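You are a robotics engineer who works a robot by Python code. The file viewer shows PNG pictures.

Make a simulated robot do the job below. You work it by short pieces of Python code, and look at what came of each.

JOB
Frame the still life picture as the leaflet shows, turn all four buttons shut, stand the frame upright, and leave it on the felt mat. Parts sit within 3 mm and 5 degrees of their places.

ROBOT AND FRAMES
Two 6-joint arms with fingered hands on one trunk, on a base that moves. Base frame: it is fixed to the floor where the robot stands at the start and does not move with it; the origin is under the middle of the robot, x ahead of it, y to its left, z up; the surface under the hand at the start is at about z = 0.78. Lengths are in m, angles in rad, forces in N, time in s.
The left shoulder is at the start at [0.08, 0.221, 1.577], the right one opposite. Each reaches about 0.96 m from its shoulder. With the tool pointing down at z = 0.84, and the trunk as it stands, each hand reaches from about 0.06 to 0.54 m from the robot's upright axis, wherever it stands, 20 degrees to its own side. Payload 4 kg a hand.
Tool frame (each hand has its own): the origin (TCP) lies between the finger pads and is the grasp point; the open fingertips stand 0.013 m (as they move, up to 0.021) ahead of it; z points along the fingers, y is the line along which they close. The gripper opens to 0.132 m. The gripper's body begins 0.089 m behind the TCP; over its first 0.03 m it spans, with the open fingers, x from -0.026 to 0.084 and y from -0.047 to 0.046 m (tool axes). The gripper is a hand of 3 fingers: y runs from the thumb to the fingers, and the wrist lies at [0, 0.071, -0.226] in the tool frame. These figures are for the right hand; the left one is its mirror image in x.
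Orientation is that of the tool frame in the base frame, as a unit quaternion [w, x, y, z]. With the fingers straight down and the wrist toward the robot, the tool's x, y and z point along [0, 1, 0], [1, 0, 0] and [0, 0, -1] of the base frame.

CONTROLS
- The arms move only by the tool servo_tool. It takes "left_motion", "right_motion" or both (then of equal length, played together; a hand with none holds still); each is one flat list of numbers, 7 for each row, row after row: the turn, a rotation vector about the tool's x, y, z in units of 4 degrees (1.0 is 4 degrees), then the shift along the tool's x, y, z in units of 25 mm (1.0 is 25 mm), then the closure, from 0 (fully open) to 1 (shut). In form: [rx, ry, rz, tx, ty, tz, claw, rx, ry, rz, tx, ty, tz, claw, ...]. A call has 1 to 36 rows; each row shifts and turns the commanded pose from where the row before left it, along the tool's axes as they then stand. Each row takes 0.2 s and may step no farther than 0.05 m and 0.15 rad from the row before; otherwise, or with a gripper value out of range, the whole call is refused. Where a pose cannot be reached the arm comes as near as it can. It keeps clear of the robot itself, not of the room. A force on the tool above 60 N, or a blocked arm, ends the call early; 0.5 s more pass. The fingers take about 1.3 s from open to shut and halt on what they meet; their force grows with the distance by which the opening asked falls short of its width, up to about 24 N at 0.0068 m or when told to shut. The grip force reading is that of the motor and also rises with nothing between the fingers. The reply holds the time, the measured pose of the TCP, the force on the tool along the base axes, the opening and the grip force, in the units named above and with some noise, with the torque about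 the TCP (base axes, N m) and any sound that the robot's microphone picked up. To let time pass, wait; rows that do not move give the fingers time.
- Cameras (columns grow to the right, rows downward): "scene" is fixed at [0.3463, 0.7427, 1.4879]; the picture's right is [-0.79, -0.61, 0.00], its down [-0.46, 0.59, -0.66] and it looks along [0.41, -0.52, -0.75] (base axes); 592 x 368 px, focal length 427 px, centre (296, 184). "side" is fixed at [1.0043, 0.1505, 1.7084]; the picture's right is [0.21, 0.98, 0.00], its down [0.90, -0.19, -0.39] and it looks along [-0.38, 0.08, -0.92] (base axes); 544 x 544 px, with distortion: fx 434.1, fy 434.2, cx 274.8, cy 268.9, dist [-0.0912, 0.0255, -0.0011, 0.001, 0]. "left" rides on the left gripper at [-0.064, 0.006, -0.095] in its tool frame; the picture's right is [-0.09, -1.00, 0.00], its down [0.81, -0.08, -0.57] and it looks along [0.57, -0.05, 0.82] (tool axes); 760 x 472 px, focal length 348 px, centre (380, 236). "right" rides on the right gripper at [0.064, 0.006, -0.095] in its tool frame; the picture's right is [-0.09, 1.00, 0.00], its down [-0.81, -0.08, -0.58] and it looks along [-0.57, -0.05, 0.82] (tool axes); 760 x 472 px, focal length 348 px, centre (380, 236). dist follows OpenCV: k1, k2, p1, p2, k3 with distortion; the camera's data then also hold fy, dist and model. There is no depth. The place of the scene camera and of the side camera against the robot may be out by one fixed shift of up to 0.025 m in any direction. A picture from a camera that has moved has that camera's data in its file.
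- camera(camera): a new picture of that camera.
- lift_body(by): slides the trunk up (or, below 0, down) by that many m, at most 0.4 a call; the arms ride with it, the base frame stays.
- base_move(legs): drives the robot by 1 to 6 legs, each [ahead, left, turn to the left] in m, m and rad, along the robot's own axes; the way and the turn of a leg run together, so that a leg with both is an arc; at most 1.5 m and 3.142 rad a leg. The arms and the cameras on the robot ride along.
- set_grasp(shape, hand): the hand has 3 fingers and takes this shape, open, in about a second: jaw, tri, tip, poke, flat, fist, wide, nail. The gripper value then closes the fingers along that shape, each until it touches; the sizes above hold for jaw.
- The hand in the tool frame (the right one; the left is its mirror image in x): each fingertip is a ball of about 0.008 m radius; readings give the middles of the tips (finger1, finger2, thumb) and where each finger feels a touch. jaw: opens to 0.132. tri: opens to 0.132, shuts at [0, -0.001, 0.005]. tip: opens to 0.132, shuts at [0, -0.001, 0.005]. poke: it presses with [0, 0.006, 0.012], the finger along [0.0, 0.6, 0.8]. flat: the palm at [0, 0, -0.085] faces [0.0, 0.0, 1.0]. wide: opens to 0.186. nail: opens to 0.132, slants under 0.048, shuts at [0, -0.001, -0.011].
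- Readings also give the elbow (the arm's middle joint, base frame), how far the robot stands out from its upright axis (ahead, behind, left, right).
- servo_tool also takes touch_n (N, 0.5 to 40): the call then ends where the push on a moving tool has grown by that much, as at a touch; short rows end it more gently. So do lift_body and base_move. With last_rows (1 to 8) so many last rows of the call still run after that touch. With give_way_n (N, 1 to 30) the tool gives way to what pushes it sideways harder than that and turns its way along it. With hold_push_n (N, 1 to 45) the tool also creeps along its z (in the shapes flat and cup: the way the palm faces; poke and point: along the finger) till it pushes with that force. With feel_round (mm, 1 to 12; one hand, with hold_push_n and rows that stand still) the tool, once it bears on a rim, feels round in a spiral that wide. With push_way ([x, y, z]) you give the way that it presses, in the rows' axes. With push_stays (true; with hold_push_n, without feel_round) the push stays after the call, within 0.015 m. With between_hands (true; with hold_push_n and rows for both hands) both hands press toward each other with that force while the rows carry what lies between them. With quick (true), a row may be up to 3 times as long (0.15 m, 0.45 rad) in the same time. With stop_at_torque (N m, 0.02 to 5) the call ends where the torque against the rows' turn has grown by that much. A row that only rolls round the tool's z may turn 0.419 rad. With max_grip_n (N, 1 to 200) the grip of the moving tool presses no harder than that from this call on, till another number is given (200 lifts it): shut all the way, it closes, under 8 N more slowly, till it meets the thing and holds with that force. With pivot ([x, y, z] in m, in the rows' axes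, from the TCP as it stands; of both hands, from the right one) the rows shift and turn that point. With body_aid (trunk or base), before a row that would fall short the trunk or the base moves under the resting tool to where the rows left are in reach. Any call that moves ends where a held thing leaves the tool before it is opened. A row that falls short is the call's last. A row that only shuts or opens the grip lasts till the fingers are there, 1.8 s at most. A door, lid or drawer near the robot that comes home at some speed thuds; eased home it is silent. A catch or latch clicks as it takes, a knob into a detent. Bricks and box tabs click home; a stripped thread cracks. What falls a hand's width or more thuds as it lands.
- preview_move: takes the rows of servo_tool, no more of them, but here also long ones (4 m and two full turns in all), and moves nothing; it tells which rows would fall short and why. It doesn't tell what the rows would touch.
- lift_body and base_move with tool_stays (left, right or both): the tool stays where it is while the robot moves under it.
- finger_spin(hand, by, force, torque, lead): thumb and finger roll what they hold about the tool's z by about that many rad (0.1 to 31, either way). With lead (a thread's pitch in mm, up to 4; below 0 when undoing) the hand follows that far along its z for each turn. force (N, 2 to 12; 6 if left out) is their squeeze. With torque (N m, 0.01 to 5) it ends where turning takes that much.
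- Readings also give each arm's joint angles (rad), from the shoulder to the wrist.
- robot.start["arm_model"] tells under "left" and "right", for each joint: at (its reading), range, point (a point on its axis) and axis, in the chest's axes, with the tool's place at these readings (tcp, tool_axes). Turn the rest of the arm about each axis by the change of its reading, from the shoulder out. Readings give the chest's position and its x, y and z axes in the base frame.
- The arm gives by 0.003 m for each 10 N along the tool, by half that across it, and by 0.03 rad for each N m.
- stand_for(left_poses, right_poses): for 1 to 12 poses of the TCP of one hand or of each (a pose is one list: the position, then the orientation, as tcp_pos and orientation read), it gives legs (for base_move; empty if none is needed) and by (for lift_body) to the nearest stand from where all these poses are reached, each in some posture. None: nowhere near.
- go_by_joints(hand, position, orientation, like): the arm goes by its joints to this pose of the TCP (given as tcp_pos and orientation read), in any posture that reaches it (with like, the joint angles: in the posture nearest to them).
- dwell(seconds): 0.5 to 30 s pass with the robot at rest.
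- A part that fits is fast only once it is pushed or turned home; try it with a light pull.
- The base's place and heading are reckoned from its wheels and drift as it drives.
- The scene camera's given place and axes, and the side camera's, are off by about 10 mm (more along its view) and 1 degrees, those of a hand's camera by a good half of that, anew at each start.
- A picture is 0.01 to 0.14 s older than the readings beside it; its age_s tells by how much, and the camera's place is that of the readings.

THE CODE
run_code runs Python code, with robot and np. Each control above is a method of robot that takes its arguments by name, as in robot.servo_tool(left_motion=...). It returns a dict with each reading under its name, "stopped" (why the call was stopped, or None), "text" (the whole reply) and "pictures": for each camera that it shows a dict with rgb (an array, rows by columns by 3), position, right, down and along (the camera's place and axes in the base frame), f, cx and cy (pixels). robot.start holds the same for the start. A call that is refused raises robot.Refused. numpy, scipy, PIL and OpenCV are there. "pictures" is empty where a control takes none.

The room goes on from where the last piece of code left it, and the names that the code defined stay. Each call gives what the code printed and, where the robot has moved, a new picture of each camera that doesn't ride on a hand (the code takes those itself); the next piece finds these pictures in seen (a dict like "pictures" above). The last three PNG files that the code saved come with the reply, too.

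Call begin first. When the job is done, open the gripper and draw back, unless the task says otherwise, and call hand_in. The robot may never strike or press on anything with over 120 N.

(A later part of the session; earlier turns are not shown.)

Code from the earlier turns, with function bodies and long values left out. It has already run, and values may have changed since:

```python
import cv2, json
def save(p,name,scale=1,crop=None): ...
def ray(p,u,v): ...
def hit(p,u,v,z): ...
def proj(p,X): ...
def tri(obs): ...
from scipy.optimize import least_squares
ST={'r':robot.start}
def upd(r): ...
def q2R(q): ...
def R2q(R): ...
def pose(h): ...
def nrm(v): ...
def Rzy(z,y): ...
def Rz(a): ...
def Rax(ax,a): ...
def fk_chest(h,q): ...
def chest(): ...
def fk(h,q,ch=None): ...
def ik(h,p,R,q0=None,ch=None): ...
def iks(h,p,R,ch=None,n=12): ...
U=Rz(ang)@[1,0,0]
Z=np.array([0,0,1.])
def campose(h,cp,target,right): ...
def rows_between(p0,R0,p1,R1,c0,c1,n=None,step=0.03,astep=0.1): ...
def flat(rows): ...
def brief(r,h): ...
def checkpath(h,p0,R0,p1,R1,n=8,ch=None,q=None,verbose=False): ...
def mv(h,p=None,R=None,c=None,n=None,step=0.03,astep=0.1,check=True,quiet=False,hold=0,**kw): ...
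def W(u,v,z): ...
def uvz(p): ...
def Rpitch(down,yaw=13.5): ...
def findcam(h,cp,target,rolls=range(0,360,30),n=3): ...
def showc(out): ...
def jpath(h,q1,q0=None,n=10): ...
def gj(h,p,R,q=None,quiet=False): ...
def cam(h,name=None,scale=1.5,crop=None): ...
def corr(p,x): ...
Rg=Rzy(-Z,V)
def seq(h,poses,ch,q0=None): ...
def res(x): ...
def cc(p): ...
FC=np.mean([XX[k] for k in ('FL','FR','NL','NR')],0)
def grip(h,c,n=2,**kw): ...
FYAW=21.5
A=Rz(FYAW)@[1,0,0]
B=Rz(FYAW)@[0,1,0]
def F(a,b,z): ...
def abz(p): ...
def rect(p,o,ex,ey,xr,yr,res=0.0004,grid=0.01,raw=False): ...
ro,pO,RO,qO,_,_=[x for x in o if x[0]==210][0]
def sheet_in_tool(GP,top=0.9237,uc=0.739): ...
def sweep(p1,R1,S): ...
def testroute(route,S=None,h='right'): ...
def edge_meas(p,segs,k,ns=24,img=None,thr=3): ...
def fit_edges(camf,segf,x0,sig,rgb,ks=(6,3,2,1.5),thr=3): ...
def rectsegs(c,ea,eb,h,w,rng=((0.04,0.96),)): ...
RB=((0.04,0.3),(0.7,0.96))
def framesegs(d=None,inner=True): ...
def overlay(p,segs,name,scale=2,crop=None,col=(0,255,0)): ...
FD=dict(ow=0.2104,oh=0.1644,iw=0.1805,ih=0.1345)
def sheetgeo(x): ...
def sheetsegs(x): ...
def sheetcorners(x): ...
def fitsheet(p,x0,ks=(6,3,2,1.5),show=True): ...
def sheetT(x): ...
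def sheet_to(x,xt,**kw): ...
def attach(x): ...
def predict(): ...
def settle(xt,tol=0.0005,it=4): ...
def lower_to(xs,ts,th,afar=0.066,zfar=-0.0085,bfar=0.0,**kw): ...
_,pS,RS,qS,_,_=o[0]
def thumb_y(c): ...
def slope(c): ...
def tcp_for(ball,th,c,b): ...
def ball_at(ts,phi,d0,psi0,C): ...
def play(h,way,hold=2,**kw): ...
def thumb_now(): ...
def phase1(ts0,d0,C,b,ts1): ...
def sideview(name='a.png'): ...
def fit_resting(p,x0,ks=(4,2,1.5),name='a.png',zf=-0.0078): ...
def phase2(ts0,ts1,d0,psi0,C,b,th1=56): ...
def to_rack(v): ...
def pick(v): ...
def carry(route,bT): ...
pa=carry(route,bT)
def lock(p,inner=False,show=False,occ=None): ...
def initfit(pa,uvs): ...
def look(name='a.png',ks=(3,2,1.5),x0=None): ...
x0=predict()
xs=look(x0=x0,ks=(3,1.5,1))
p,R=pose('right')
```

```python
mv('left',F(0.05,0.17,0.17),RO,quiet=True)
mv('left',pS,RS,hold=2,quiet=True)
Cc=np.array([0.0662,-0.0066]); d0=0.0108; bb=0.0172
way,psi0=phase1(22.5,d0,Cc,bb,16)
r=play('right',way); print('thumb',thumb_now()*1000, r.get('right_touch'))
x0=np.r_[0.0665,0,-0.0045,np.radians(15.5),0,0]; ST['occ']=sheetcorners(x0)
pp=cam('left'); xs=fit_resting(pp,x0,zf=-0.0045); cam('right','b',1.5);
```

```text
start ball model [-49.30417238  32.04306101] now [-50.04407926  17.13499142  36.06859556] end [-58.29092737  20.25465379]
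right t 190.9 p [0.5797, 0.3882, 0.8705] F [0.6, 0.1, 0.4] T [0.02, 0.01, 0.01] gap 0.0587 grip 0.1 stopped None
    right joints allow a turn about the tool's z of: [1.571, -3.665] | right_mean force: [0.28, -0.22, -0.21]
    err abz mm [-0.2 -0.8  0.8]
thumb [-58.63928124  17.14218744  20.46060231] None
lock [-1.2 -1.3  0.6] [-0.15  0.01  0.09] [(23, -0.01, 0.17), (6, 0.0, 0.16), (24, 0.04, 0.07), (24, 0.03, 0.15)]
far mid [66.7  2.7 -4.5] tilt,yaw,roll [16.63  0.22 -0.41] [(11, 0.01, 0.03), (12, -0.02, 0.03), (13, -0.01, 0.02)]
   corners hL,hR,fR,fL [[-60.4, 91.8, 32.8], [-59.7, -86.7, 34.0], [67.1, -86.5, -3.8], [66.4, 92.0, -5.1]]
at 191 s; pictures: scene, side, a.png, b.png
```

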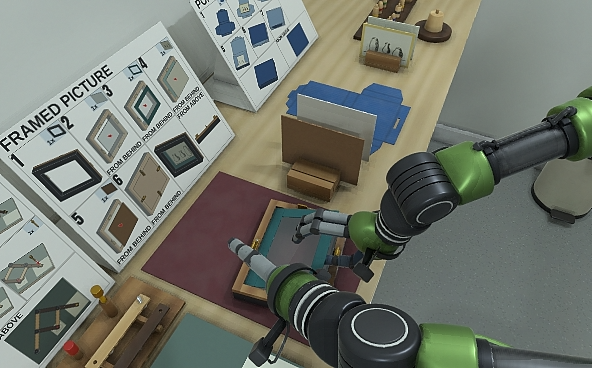

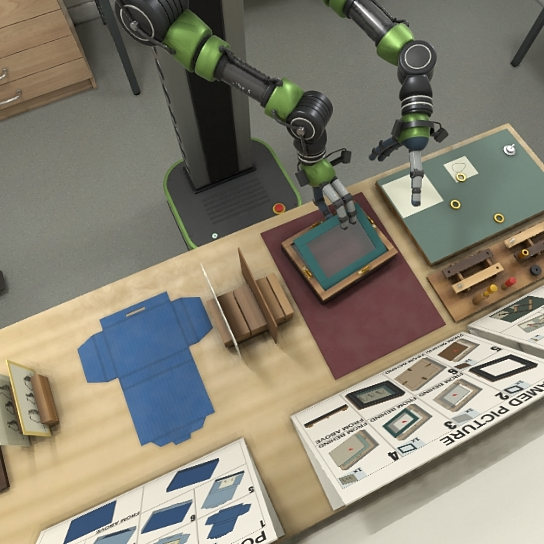

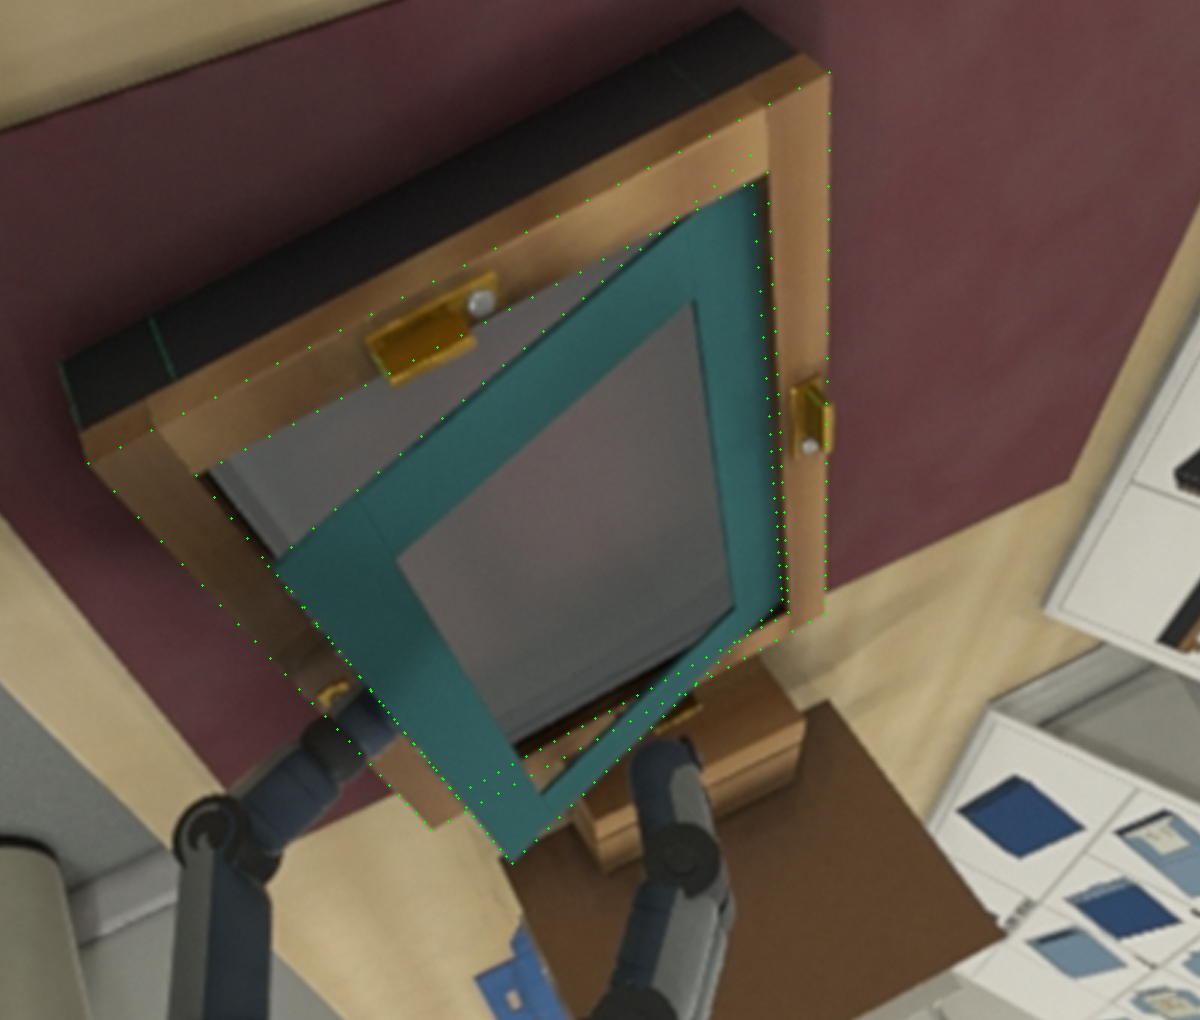

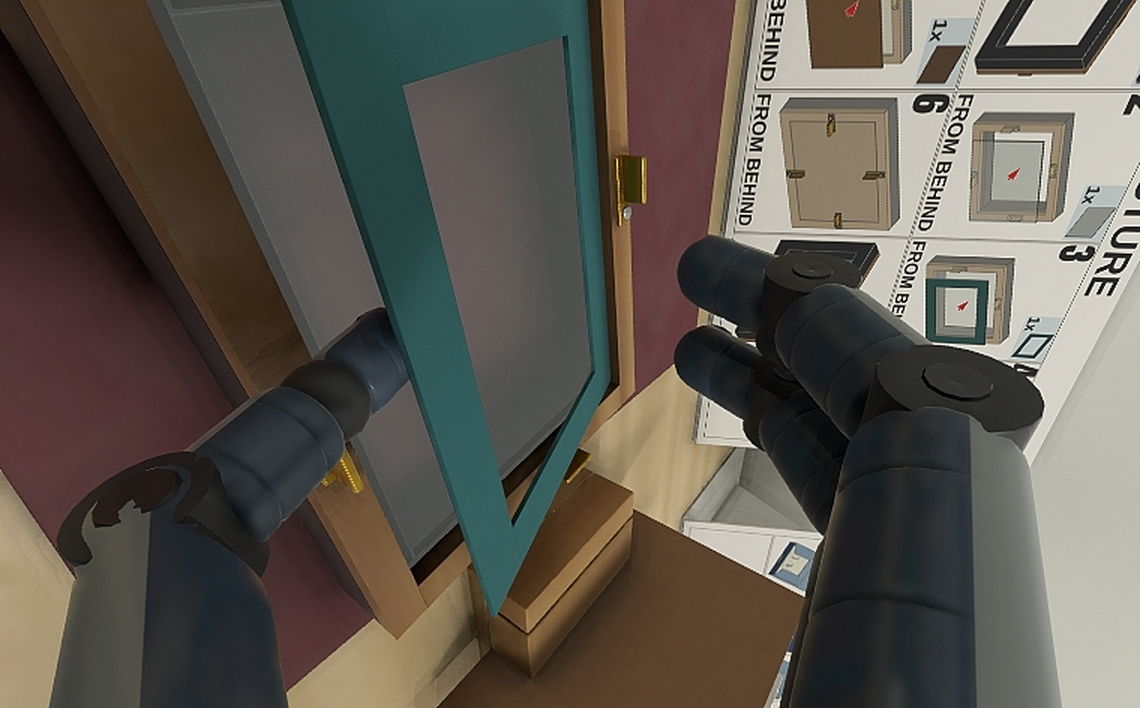

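```python
r=play('right',phase2(16,13.5,d0,psi0,Cc,0.0168),touch_n=4); print('thumb',thumb_now()*1000, r.get('right_touch'))
cam('right','c',1.2)
p,R=pose('right'); dz=min(0,0.012-thumb_now()[2])
r=mv('right',p-0.015*A+dz*Z,R,n=15,hold=2,check=False); print('thumb',thumb_now()*1000)
pp=cam('left'); save(pp,'a.png',3,(200,20,600,360)); cam('right','b',1.5);
```

```text
end ball [-66.00452946  14.96151275]
right t 193.9 p [0.6005, 0.3967, 0.8693] F [-0.3, 0.3, 0.9] T [0.04, 0.0, 0.01] gap 0.1086 grip 0.0 stopped None
    right joints allow a turn about the tool's z of: [2.269, -3.665] | right_mean force: [-0.12, -0.36, 0.23]
    err abz mm [ 0.3 -0.1 -0.3]
thumb [-66.23295648  16.95158452  14.61900226] None
right t 197.7 p [0.5878, 0.3921, 0.8659] F [-0.6, -0.4, 0.0] T [0.01, 0.01, 0.01] gap 0.1063 grip 0.0 stopped None
    right joints allow a turn about the tool's z of: [5.061, -5.76] | right_mean force: [0.39, 0.16, 0.88]
    err mm [ 1.3  0.9 -0.8] deg [0. 0. 0.]
thumb [-78.65609816  16.92529451  11.9434783 ]
at 198 s; pictures: scene, side, c.png, a.png, b.png
```

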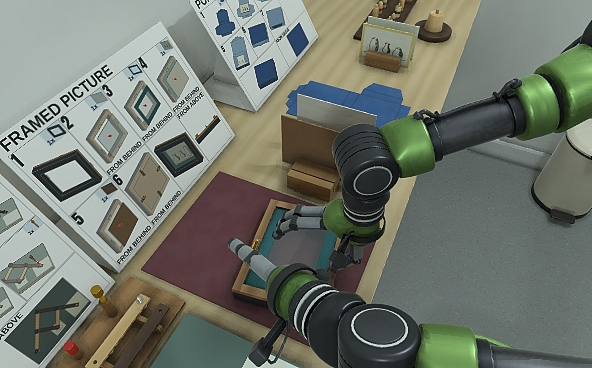

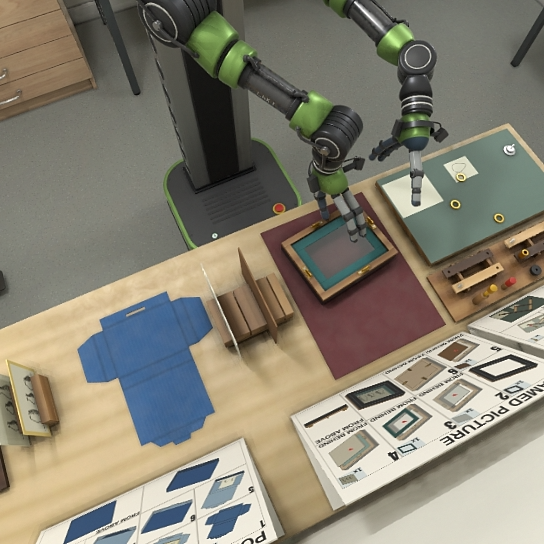

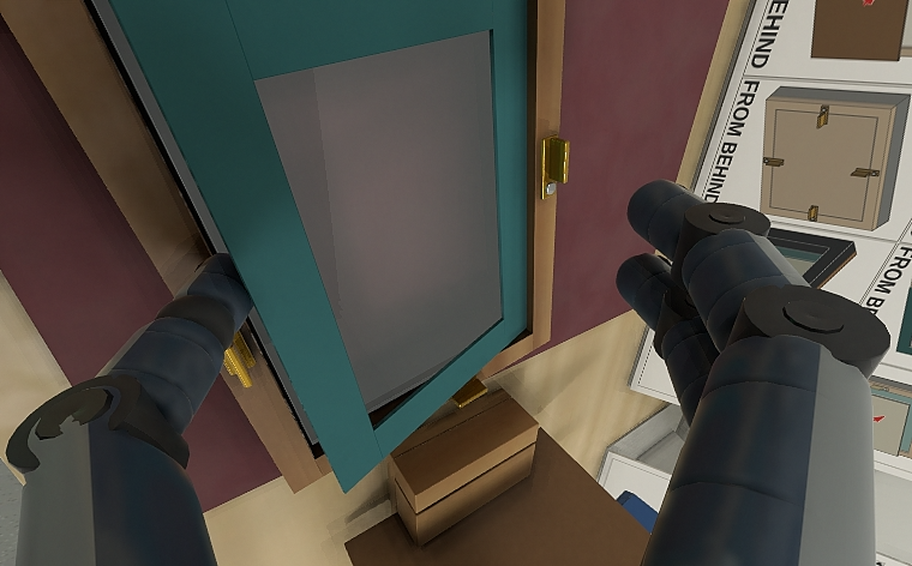

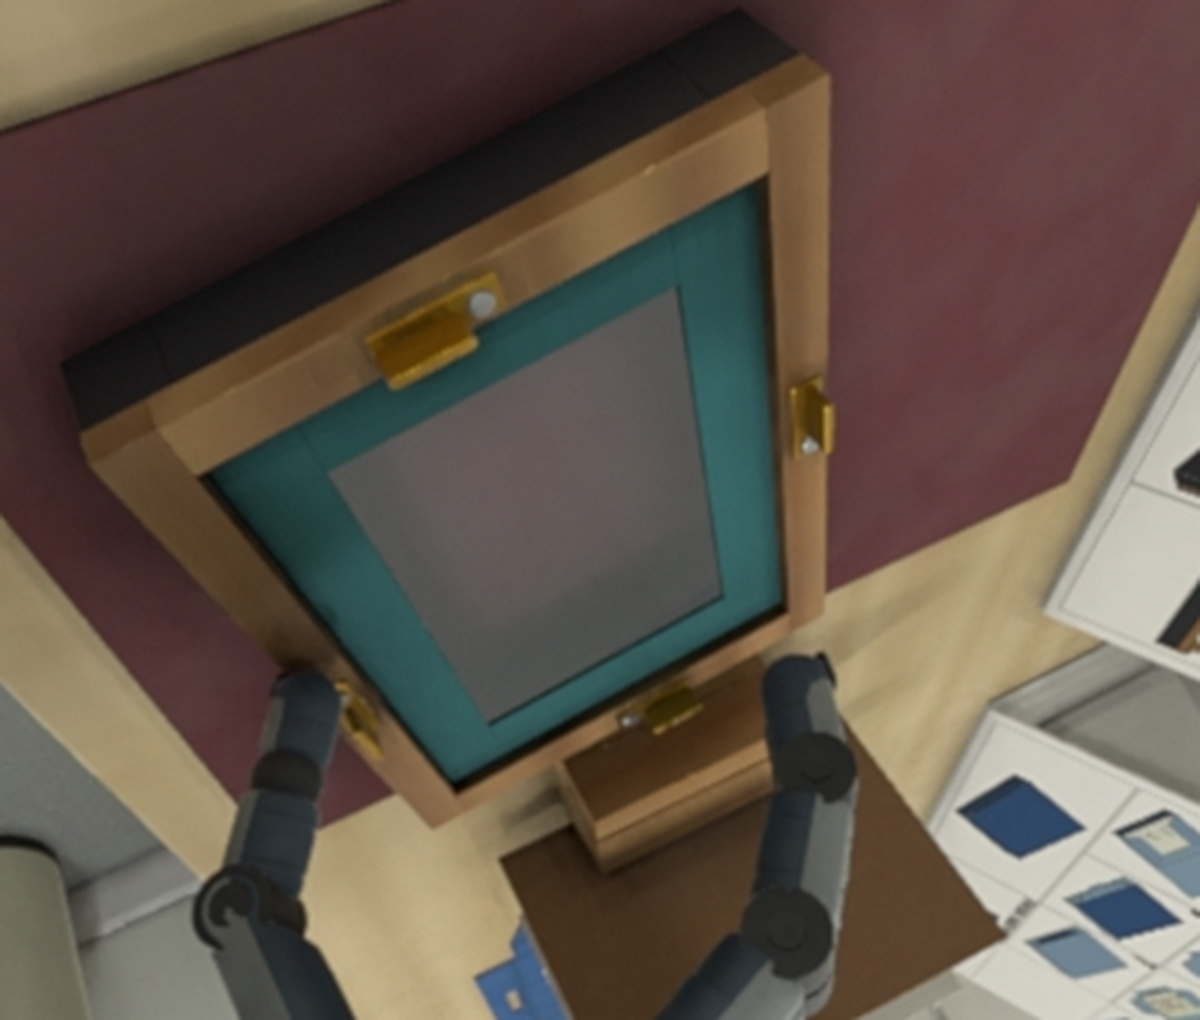

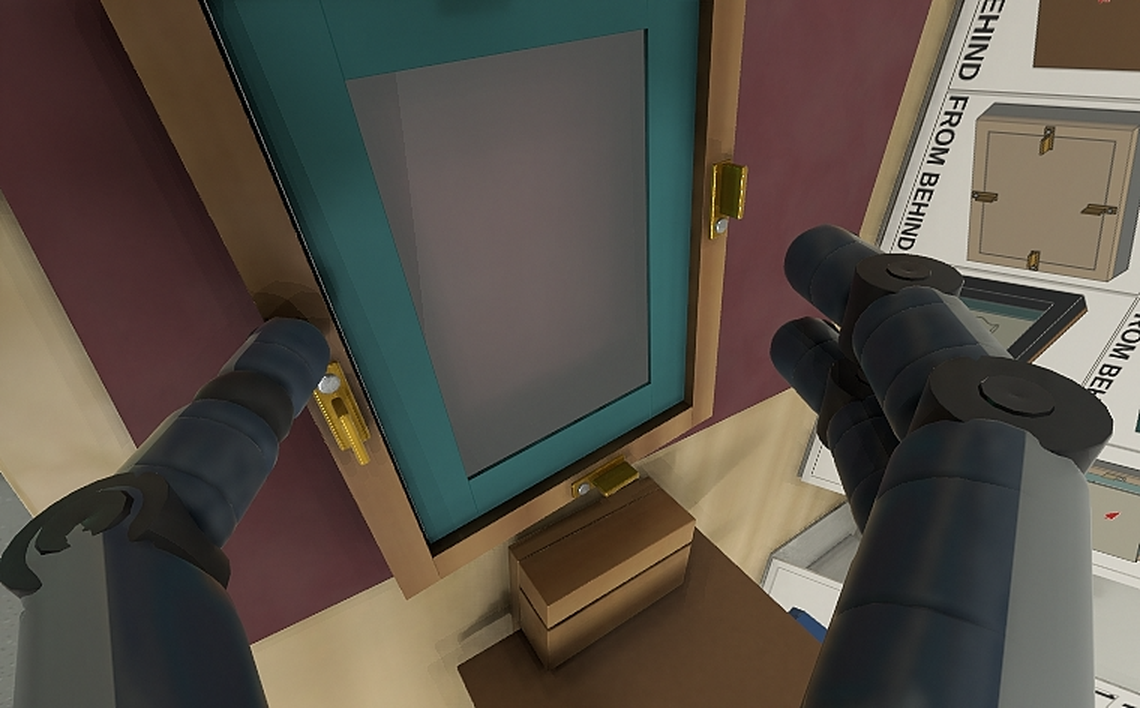

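```python
pp=to_rack(-0.0715)
```

```text
right t 207.9 p [0.7166, 0.0973, 0.9446] F [0.6, 0.4, 0.6] T [-0.01, -0.01, 0.01] gap 0.0157 grip 0.0 stopped None
    right joints allow a turn about the tool's z of: [4.538, -1.396] | right_mean force: [0.46, -0.35, -0.59]
    err mm [-3.1 -2.  -0.4] deg [ 0.25 -0.2   0.39]
at 208 s; pictures: scene, side, a.png
```

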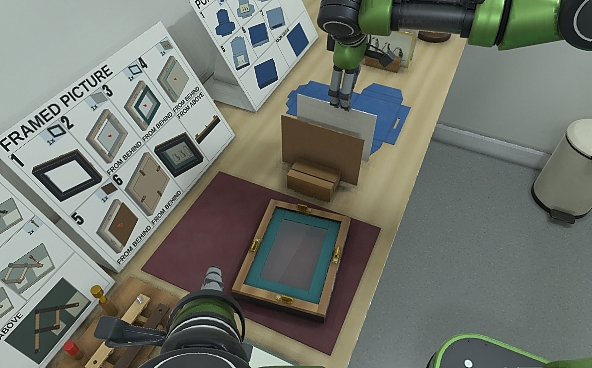

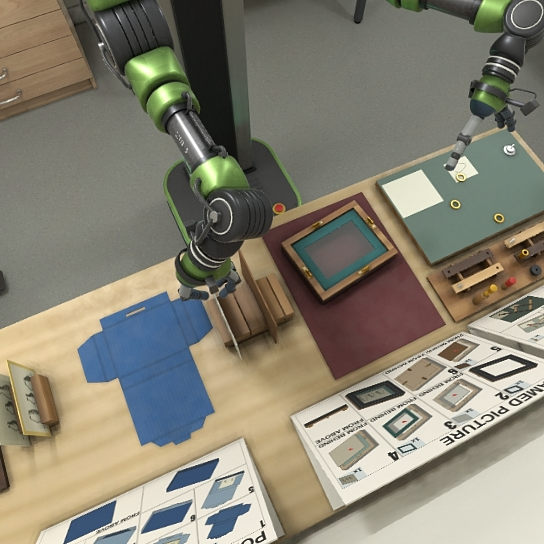

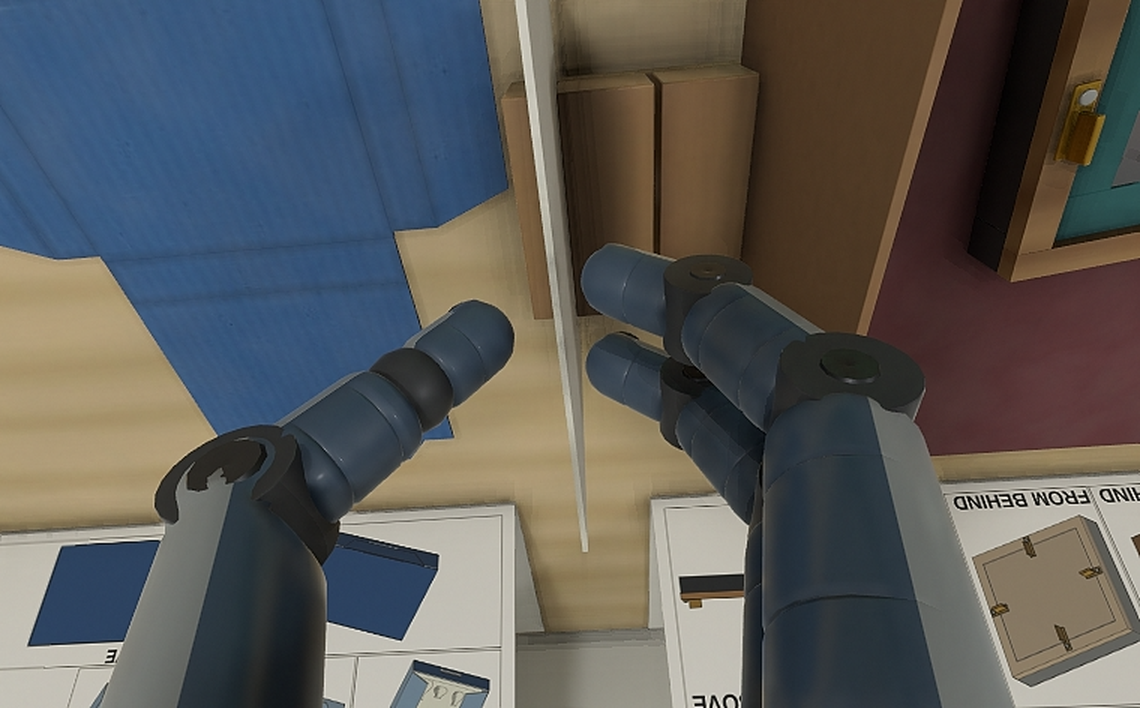

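```python
GP=pick(-0.0712); S=sheet_in_tool(GP); bT=-S[:,0].mean(); print(S.round(4),bT)
route=[(W(0.70,0.0,1.065),Rz(-10)@Rax(U,25)@Rg),(W(0.68,0.16,1.045),Rz(-45)@Rax(U,45)@Rg),(F(-0.03,bT,0.16),Rpitch(42,FYAW))]
testroute(route,S)
```

```text
right t 209.6 p [0.7245, 0.1023, 0.9191] F [0.1, -0.7, -0.4] T [-0.02, -0.03, 0.0] gap 0.0157 grip 0.0 stopped None
    right joints allow a turn about the tool's z of: [0.698, -1.396]
    err mm [4.9 2.8 1.1] deg [-0.21 -0.14 -0.29]
right t 212.0 p [0.7244, 0.1024, 0.919] F [0.6, -0.1, -0.6] T [0.05, -0.01, 0.01] gap 0.0043 grip 23.7 stopped None
    right joints allow a turn about the tool's z of: [0.698, -1.396] | right_mean force: [-0.24, 0.15, 0.0] | right_touch: [[0.0124, 0.0009, 0.0042], [-0.0125, 0.0016, 0.0042], [-0.0004, 0.0003, 0.002]]
[ 0.72828958 -0.06953714  0.919     ]
right t 216.0 p [0.7248, 0.1017, 1.0734] F [-0.2, -0.4, 0.0] T [0.02, -0.03, -0.03] gap 0.0042 grip 23.5 stopped None
    right joints allow a turn about the tool's z of: [0.175, -1.396] | right_mean force: [-0.18, 0.14, -0.05] | right_touch: [[0.0114, 0.0009, 0.0029], [-0.0119, 0.0019, 0.0024], [0.0001, -0.0006, 0.0016]]
    err mm [ 0.4 -0.7 -0.6] deg [-0.13  0.1   0.11]
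[[ 0.0785 -0.0004 -0.005 ]
 [-0.1     0.0005 -0.0044]
 [-0.0995  0.0011  0.1279]
 [ 0.079   0.0002  0.1273]] 0.010494255971989677
0.0 0.05 [-0.03  0.4   0.    1.51 -0.28 -1.95 -1.46] low over rack 0.944
0.0 0.1 [-0.29  0.19  0.    1.68  0.04 -1.79 -0.47] low over rack 0.948
0.0 0.1 [-0.63  0.2   0.    1.44 -0.07 -1.52  0.5 ] low over rack None
at 216 s; pictures: scene, side, a.png
```

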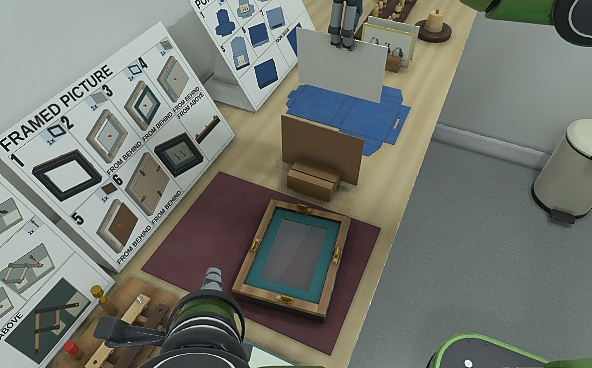

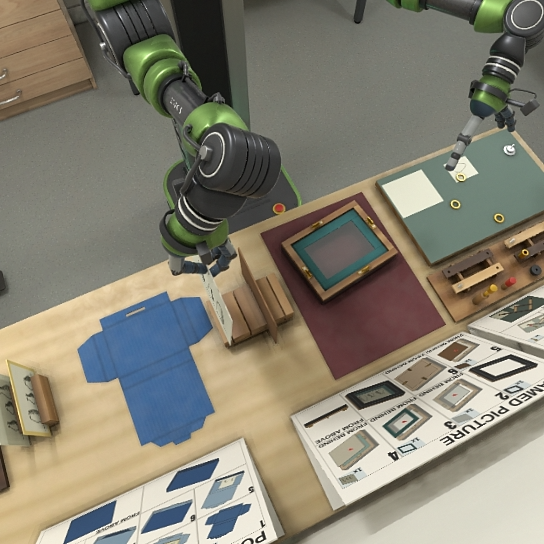

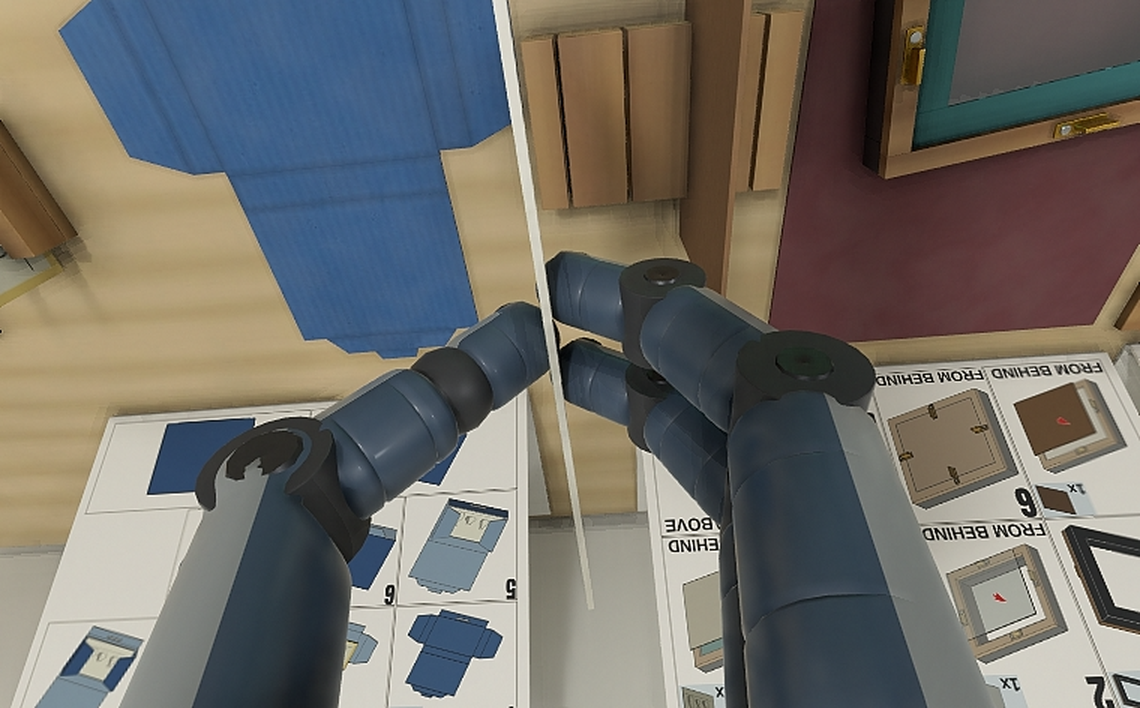

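```python
pa=carry(route,bT)
```

```text
right t 225.4 p [0.5691, 0.3762, 0.9052] F [0.7, -0.4, -0.6] T [0.03, 0.06, 0.0] gap 0.0042 grip 23.8 stopped None
    right joints allow a turn about the tool's z of: [1.396, -3.665] | right_mean force: [-0.3, 0.22, -0.59] | right_touch: [[0.0106, 0.0009, 0.0033], [-0.0124, 0.0, 0.0024], [0.0002, -0.0009, 0.0033]]
    err mm [ 2.6 -0.4 -1.1] deg [ 0.12  0.19 -0.08]
at 228 s; pictures: scene, side, a.png
```

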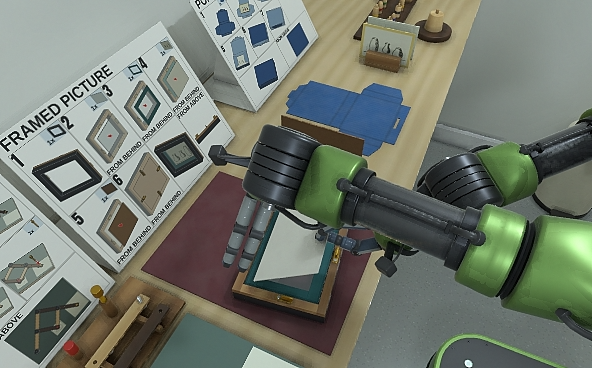

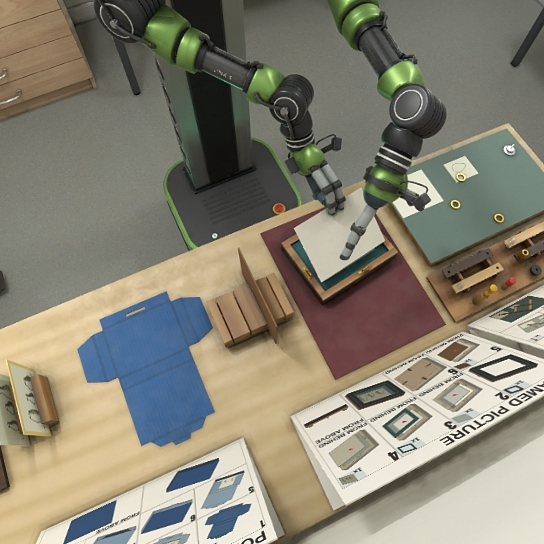

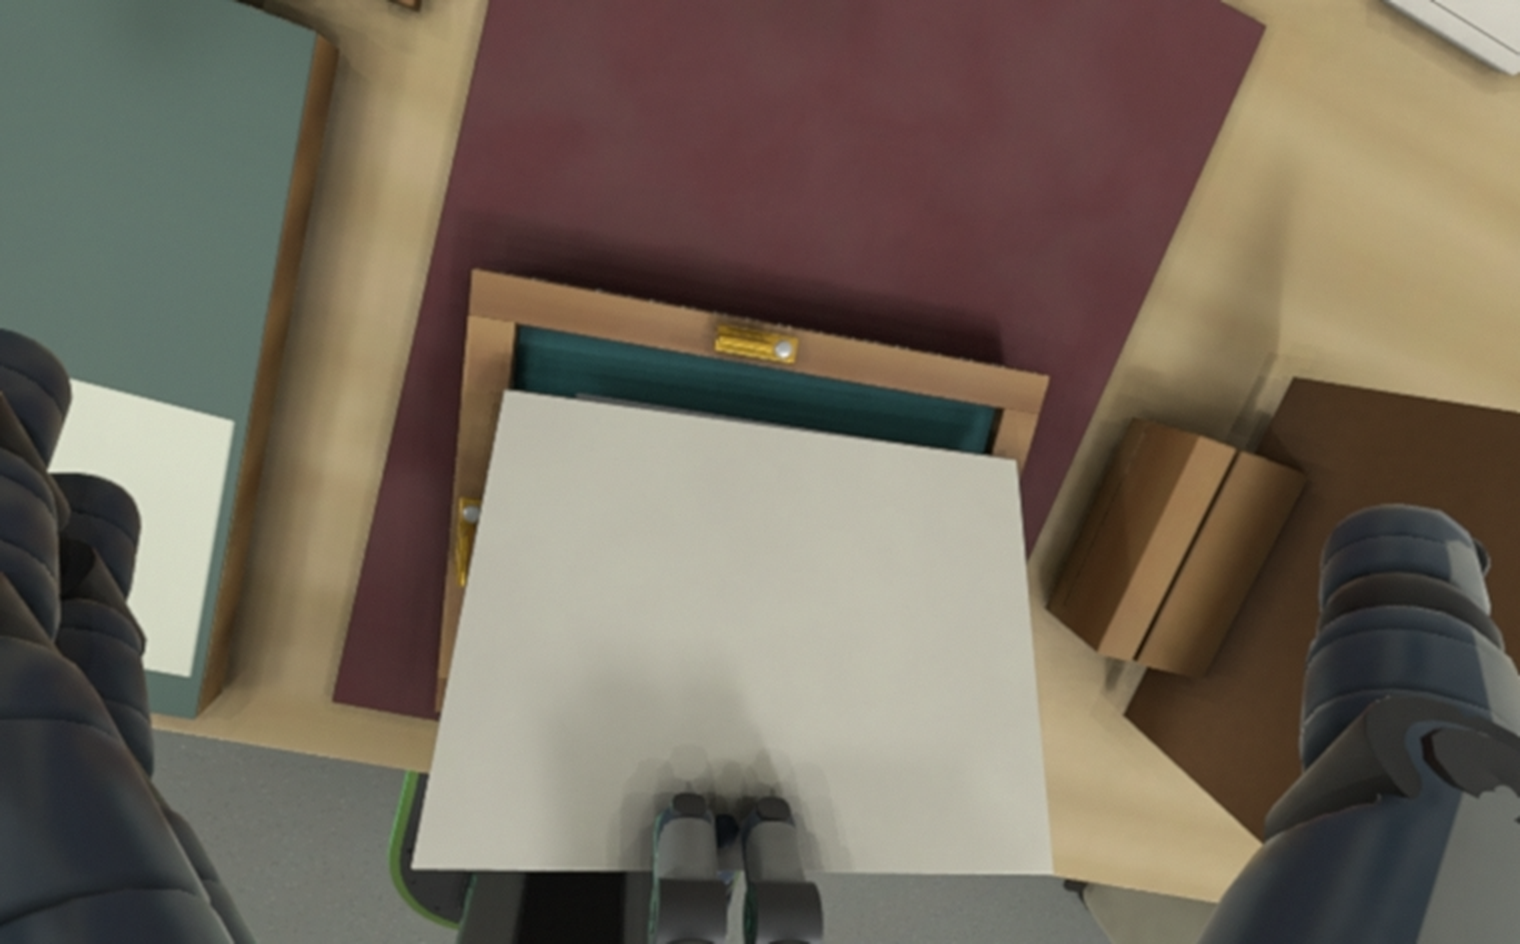

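```python
xs=initfit(pa,np.array([(412,867),(1053,875),(1016,460),(505,390)])/2)
sheet_to(xs,np.r_[0.061,0,0.006,np.radians(31),0,0],hold=3)
xs=look()
```

```text
lock [ 1.8 -0.3  1.7] [-0.    0.03  0.07] [(6, 0.01, 0.04), (24, -0.02, 0.12), (15, 0.03, 0.07), (24, 0.05, 0.05)]
far mid [49.6 -0.7 19.3] tilt,yaw,roll [34.81  0.92  0.32] [(12, -0.29, 0.29), (22, 0.12, 0.13), (22, -0.3, 0.3), (22, 0.15, 0.17)]
   corners hL,hR,fR,fL [[-60.4, 86.4, 95.3], [-57.6, -92.1, 94.4], [51.0, -90.0, 18.8], [48.2, 88.5, 19.8]]
TCP [-53.71103599   8.87597608  88.8286322 ] sheet in tool [[  77.5    2.6   -9.2]
 [-101.     3.7   -5.5]
 [ -98.4  -16.3  125.2]
 [  80.   -17.4  121.6]]
right t 230.0 p [0.5741, 0.3818, 0.8854] F [0.3, -0.6, 0.6] T [0.02, 0.03, 0.01] gap 0.0042 grip 24.1 stopped None
    right joints allow a turn about the tool's z of: [1.047, -1.571] | right_mean force: [0.17, 0.11, -0.31] | right_touch: [[0.0115, 0.0011, 0.0019], [-0.0129, 0.0017, 0.0029], [0.0005, -0.0008, 0.003]]
    err mm [0.1 1.  0.7] deg [-0.02  0.02  0.23]
lock [ 1.8 -0.4  1.7] [-0.    0.03  0.06] [(9, 0.02, 0.04), (24, -0.17, 0.18), (18, -0.02, 0.08), (24, 0.08, 0.08)]
far mid [61.2  1.9  5.7] tilt,yaw,roll [31.32  0.16  0.05] [(11, -0.4, 0.41), (22, 0.11, 0.15), (22, -0.21, 0.21), (22, 0.05, 0.17)]
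   corners hL,hR,fR,fL [[-52.1, 90.8, 74.6], [-51.6, -87.7, 74.4], [61.4, -87.3, 5.7], [60.9, 91.2, 5.8]]
at 230 s; pictures: scene, side, a.png
```

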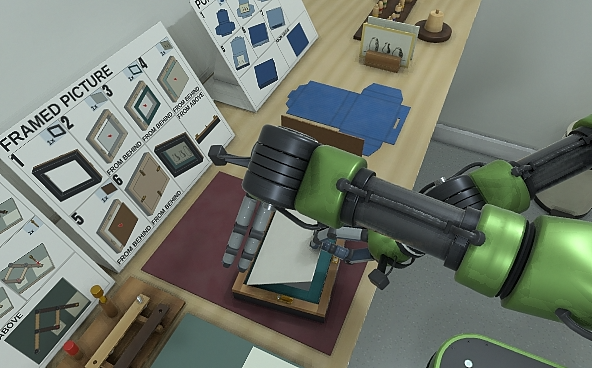

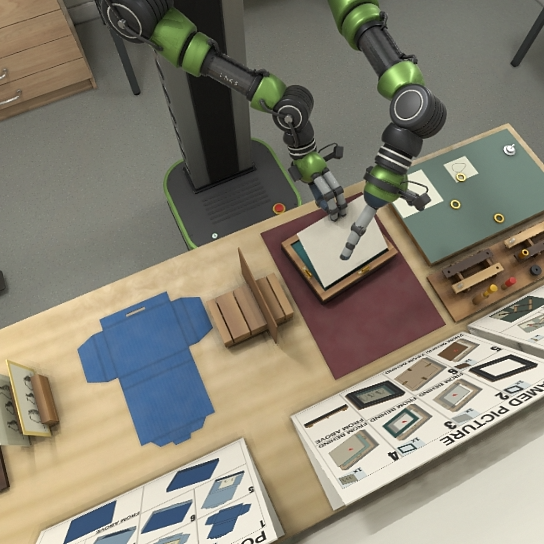

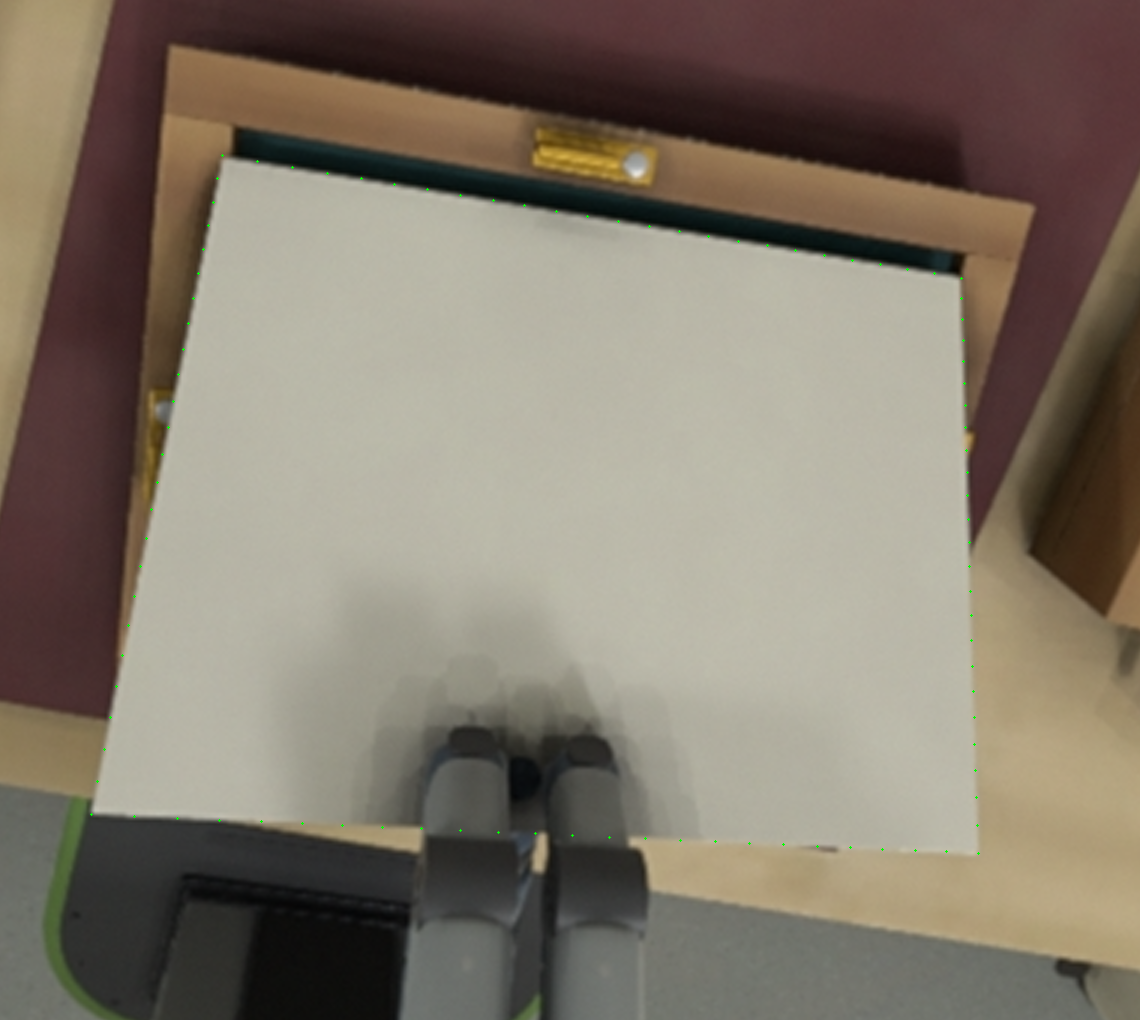

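```python
def centre(xs,z,tilt=31,tol=0.0006):
    for i in range(5):
        if abs(xs[1])<tol and abs(xs[2]-z)<0.0016 and abs(xs[4])<0.005: break
        sheet_to(xs,np.r_[0.0615,0,z,np.radians(tilt),0,0],hold=2,quiet=True,step=0.002); xs=look(None)
    return xs
xs=centre(xs,0.004)
if abs(xs[1])<0.0006:
    sheet_to(xs,np.r_[0.062,0,-0.0035,np.radians(30.5),0,0],step=0.002,hold=2,touch_n=3)
    xs=look()
```

```text
lock [ 1.8 -0.4  1.7] [-0.01  0.03  0.07] [(12, -0.0, 0.04), (24, -0.12, 0.19), (18, 0.02, 0.08), (24, 0.06, 0.06)]
far mid [61.2  0.8  4.6] tilt,yaw,roll [30.92  0.19  0.11] [(12, -0.34, 0.34), (22, 0.09, 0.15), (22, -0.17, 0.2), (22, 0.04, 0.05)]
   corners hL,hR,fR,fL [[-52.6, 89.6, 72.8], [-52.0, -88.9, 72.4], [61.5, -88.4, 4.5], [60.9, 90.1, 4.8]]
lock [ 1.9 -0.4  1.6] [-0.02  0.02  0.08] [(9, 0.0, 0.01), (24, -0.03, 0.1), (24, 0.01, 0.08), (24, 0.05, 0.05)]
far mid [61.6 -1.6  4.1] tilt,yaw,roll [30.86 -0.28 -0.36] [(12, -0.3, 0.37), (22, 0.06, 0.13), (22, -0.06, 0.06), (22, 0.04, 0.04)]
   corners hL,hR,fR,fL [[-51.6, 88.7, 71.4], [-52.4, -89.8, 72.5], [61.1, -90.8, 4.6], [62.0, 87.7, 3.5]]
lock [ 1.9 -0.3  1.8] [-0.01  0.03  0.08] [(12, 0.0, 0.02), (24, -0.03, 0.04), (21, -0.01, 0.07), (24, 0.04, 0.04)]
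far mid [60.9  1.   3.4] tilt,yaw,roll [31.12  0.2   0.05] [(12, -0.21, 0.23), (22, 0.1, 0.14), (22, -0.11, 0.12), (22, 0.04, 0.04)]
   corners hL,hR,fR,fL [[-52.6, 89.7, 71.8], [-52.0, -88.8, 71.7], [61.3, -88.3, 3.3], [60.6, 90.2, 3.5]]
lock [ 1.8 -0.4  1.8] [-0.01  0.04  0.08] [(9, 0.01, 0.02), (24, -0.12, 0.2), (24, 0.02, 0.07), (24, 0.07, 0.07)]
far mid [61.9 -1.7  4.5] tilt,yaw,roll [30.78 -0.26  0.18] [(12, -0.36, 0.39), (22, 0.08, 0.14), (22, -0.17, 0.18), (22, 0.04, 0.05)]
   corners hL,hR,fR,fL [[-51.3, 87.9, 72.5], [-52.1, -90.6, 72.0], [61.5, -90.9, 4.3], [62.3, 87.6, 4.8]]
lock [ 1.9 -0.4  1.8] [-0.02  0.02  0.06] [(9, 0.01, 0.01), (24, -0.06, 0.13), (24, 0.03, 0.07), (24, 0.06, 0.06)]
far mid [61.7  0.4  4.6] tilt,yaw,roll [30.87  0.21  0.22] [(12, -0.28, 0.34), (22, 0.1, 0.12), (22, -0.17, 0.18), (22, 0.04, 0.05)]
   corners hL,hR,fR,fL [[-52.2, 88.9, 72.8], [-51.6, -89.6, 72.1], [62.0, -88.9, 4.2], [61.3, 89.6, 4.9]]
right t 235.7 p [0.5738, 0.3815, 0.8739] F [-1.9, -0.1, 0.2] T [0.05, 0.01, -0.01] gap 0.0041 grip 24.5 stopped None
    right joints allow a turn about the tool's z of: [0.873, -1.396] | right_mean force: [-0.28, 0.09, -0.03] | right_touch: [[0.0115, 0.0012, 0.0029], [-0.0127, 0.0011, 0.0027], [0.0001, -0.0007, 0.0027]]
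    err mm [ 0.2  1.1 -1.3] deg [-0.33  0.12  0.3 ]
lock [ 1.9 -0.4  1.8] [-0.01  0.02  0.07] [(12, 0.01, 0.02), (24, -0.11, 0.19), (24, 0.03, 0.06), (24, 0.08, 0.08)]
far mid [63.5  0.8 -2.2] tilt,yaw,roll [29.39  0.25  0.14] [(12, -0.11, 0.15), (22, 0.03, 0.11), (22, -0.05, 0.05), (22, 0.01, 0.05)]
   corners hL,hR,fR,fL [[-52.1, 89.4, 63.0], [-51.3, -89.1, 62.5], [63.9, -88.5, -2.4], [63.2, 90.0, -2.0]]
at 236 s; pictures: scene, side, a.png
```

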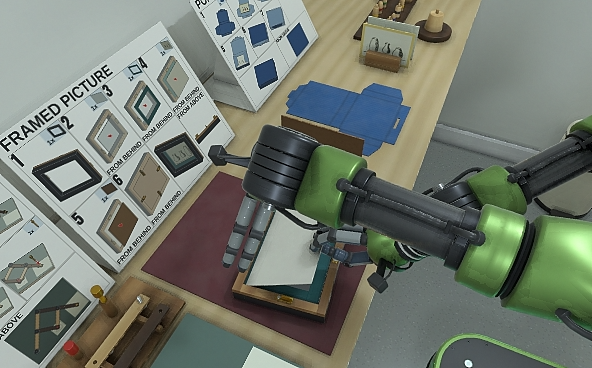

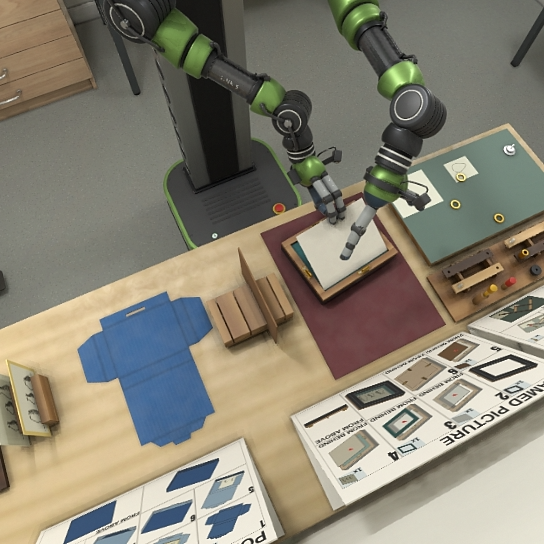

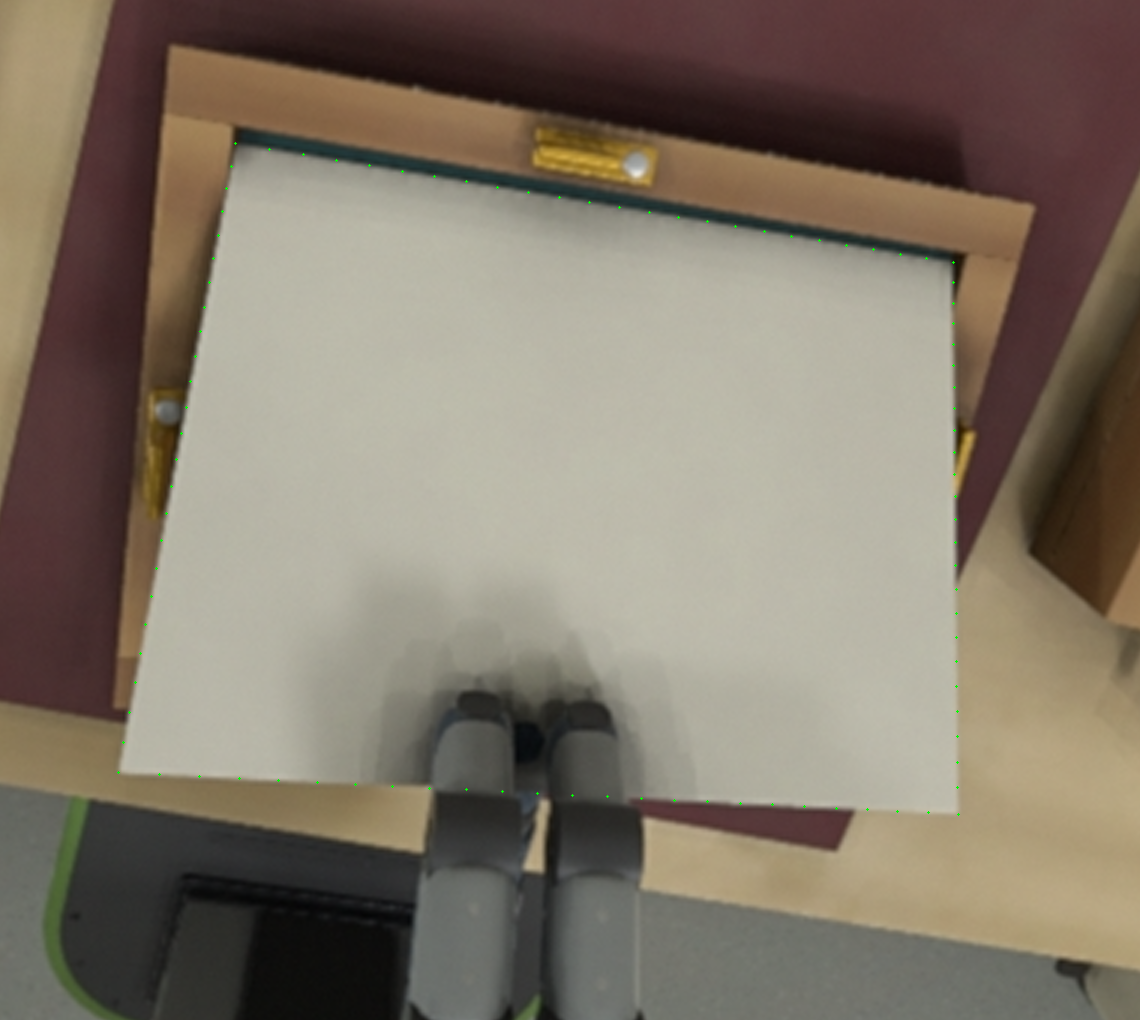

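```python
lower_to(xs,22.5,22,afar=0.0660,zfar=-0.0028,bfar=0.0002,touch_n=4)
x0=predict(); x0[:4]=[0.0662,x0[1],-0.0025,np.radians(22.5)]
xs=look(x0=x0,ks=(3,1.5,1))
p,R=pose('right'); print('TCP',abz(p)*1000,'sheet in tool',((sheetcorners(xs)-p)@R*1000).round(1),thumb_now()*1000)
```

```text
pivot in sheet [-121.2   12.1   -1.3]
right t 237.3 p [0.5704, 0.3799, 0.8619] F [-0.1, 0.3, 0.6] T [0.01, -0.03, 0.03] gap 0.0042 grip 24.6 stopped None
    right joints allow a turn about the tool's z of: [0.873, -1.222] | right_mean force: [-0.31, -0.12, 0.48] | right_touch: [[0.0105, 0.0011, 0.0022], [-0.0123, 0.0013, 0.0028], [-0.0005, -0.0011, 0.002]]
    err mm [ 0.1 -0.3  1.8] deg [ 0.16  0.01 -0.35]
lock [ 1.9 -0.3  1.7] [-0.01  0.02  0.1 ] [(12, -0.02, 0.03), (24, -0.01, 0.02), (24, 0.01, 0.07)]
far mid [65.5  1.  -2.3] tilt,yaw,roll [23.    0.33  0.23] [(12, 0.04, 0.13), (22, 0.01, 0.17), (22, -0.0, 0.03), (22, -0.05, 0.18)]
   corners hL,hR,fR,fL [[-56.8, 89.4, 49.8], [-55.8, -89.1, 49.1], [66.0, -88.2, -2.6], [65.0, 90.3, -1.9]]
TCP [-50.18120382  12.10711905  45.6286322 ] sheet in tool [[  77.     1.1   -9.7]
 [-101.4    1.5   -3.8]
 [ -97.    -0.9  128.4]
 [  81.4   -1.4  122.5]] [-50.66942411  12.67367251  37.95721394]
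at 237 s; pictures: scene, side, a.png
```

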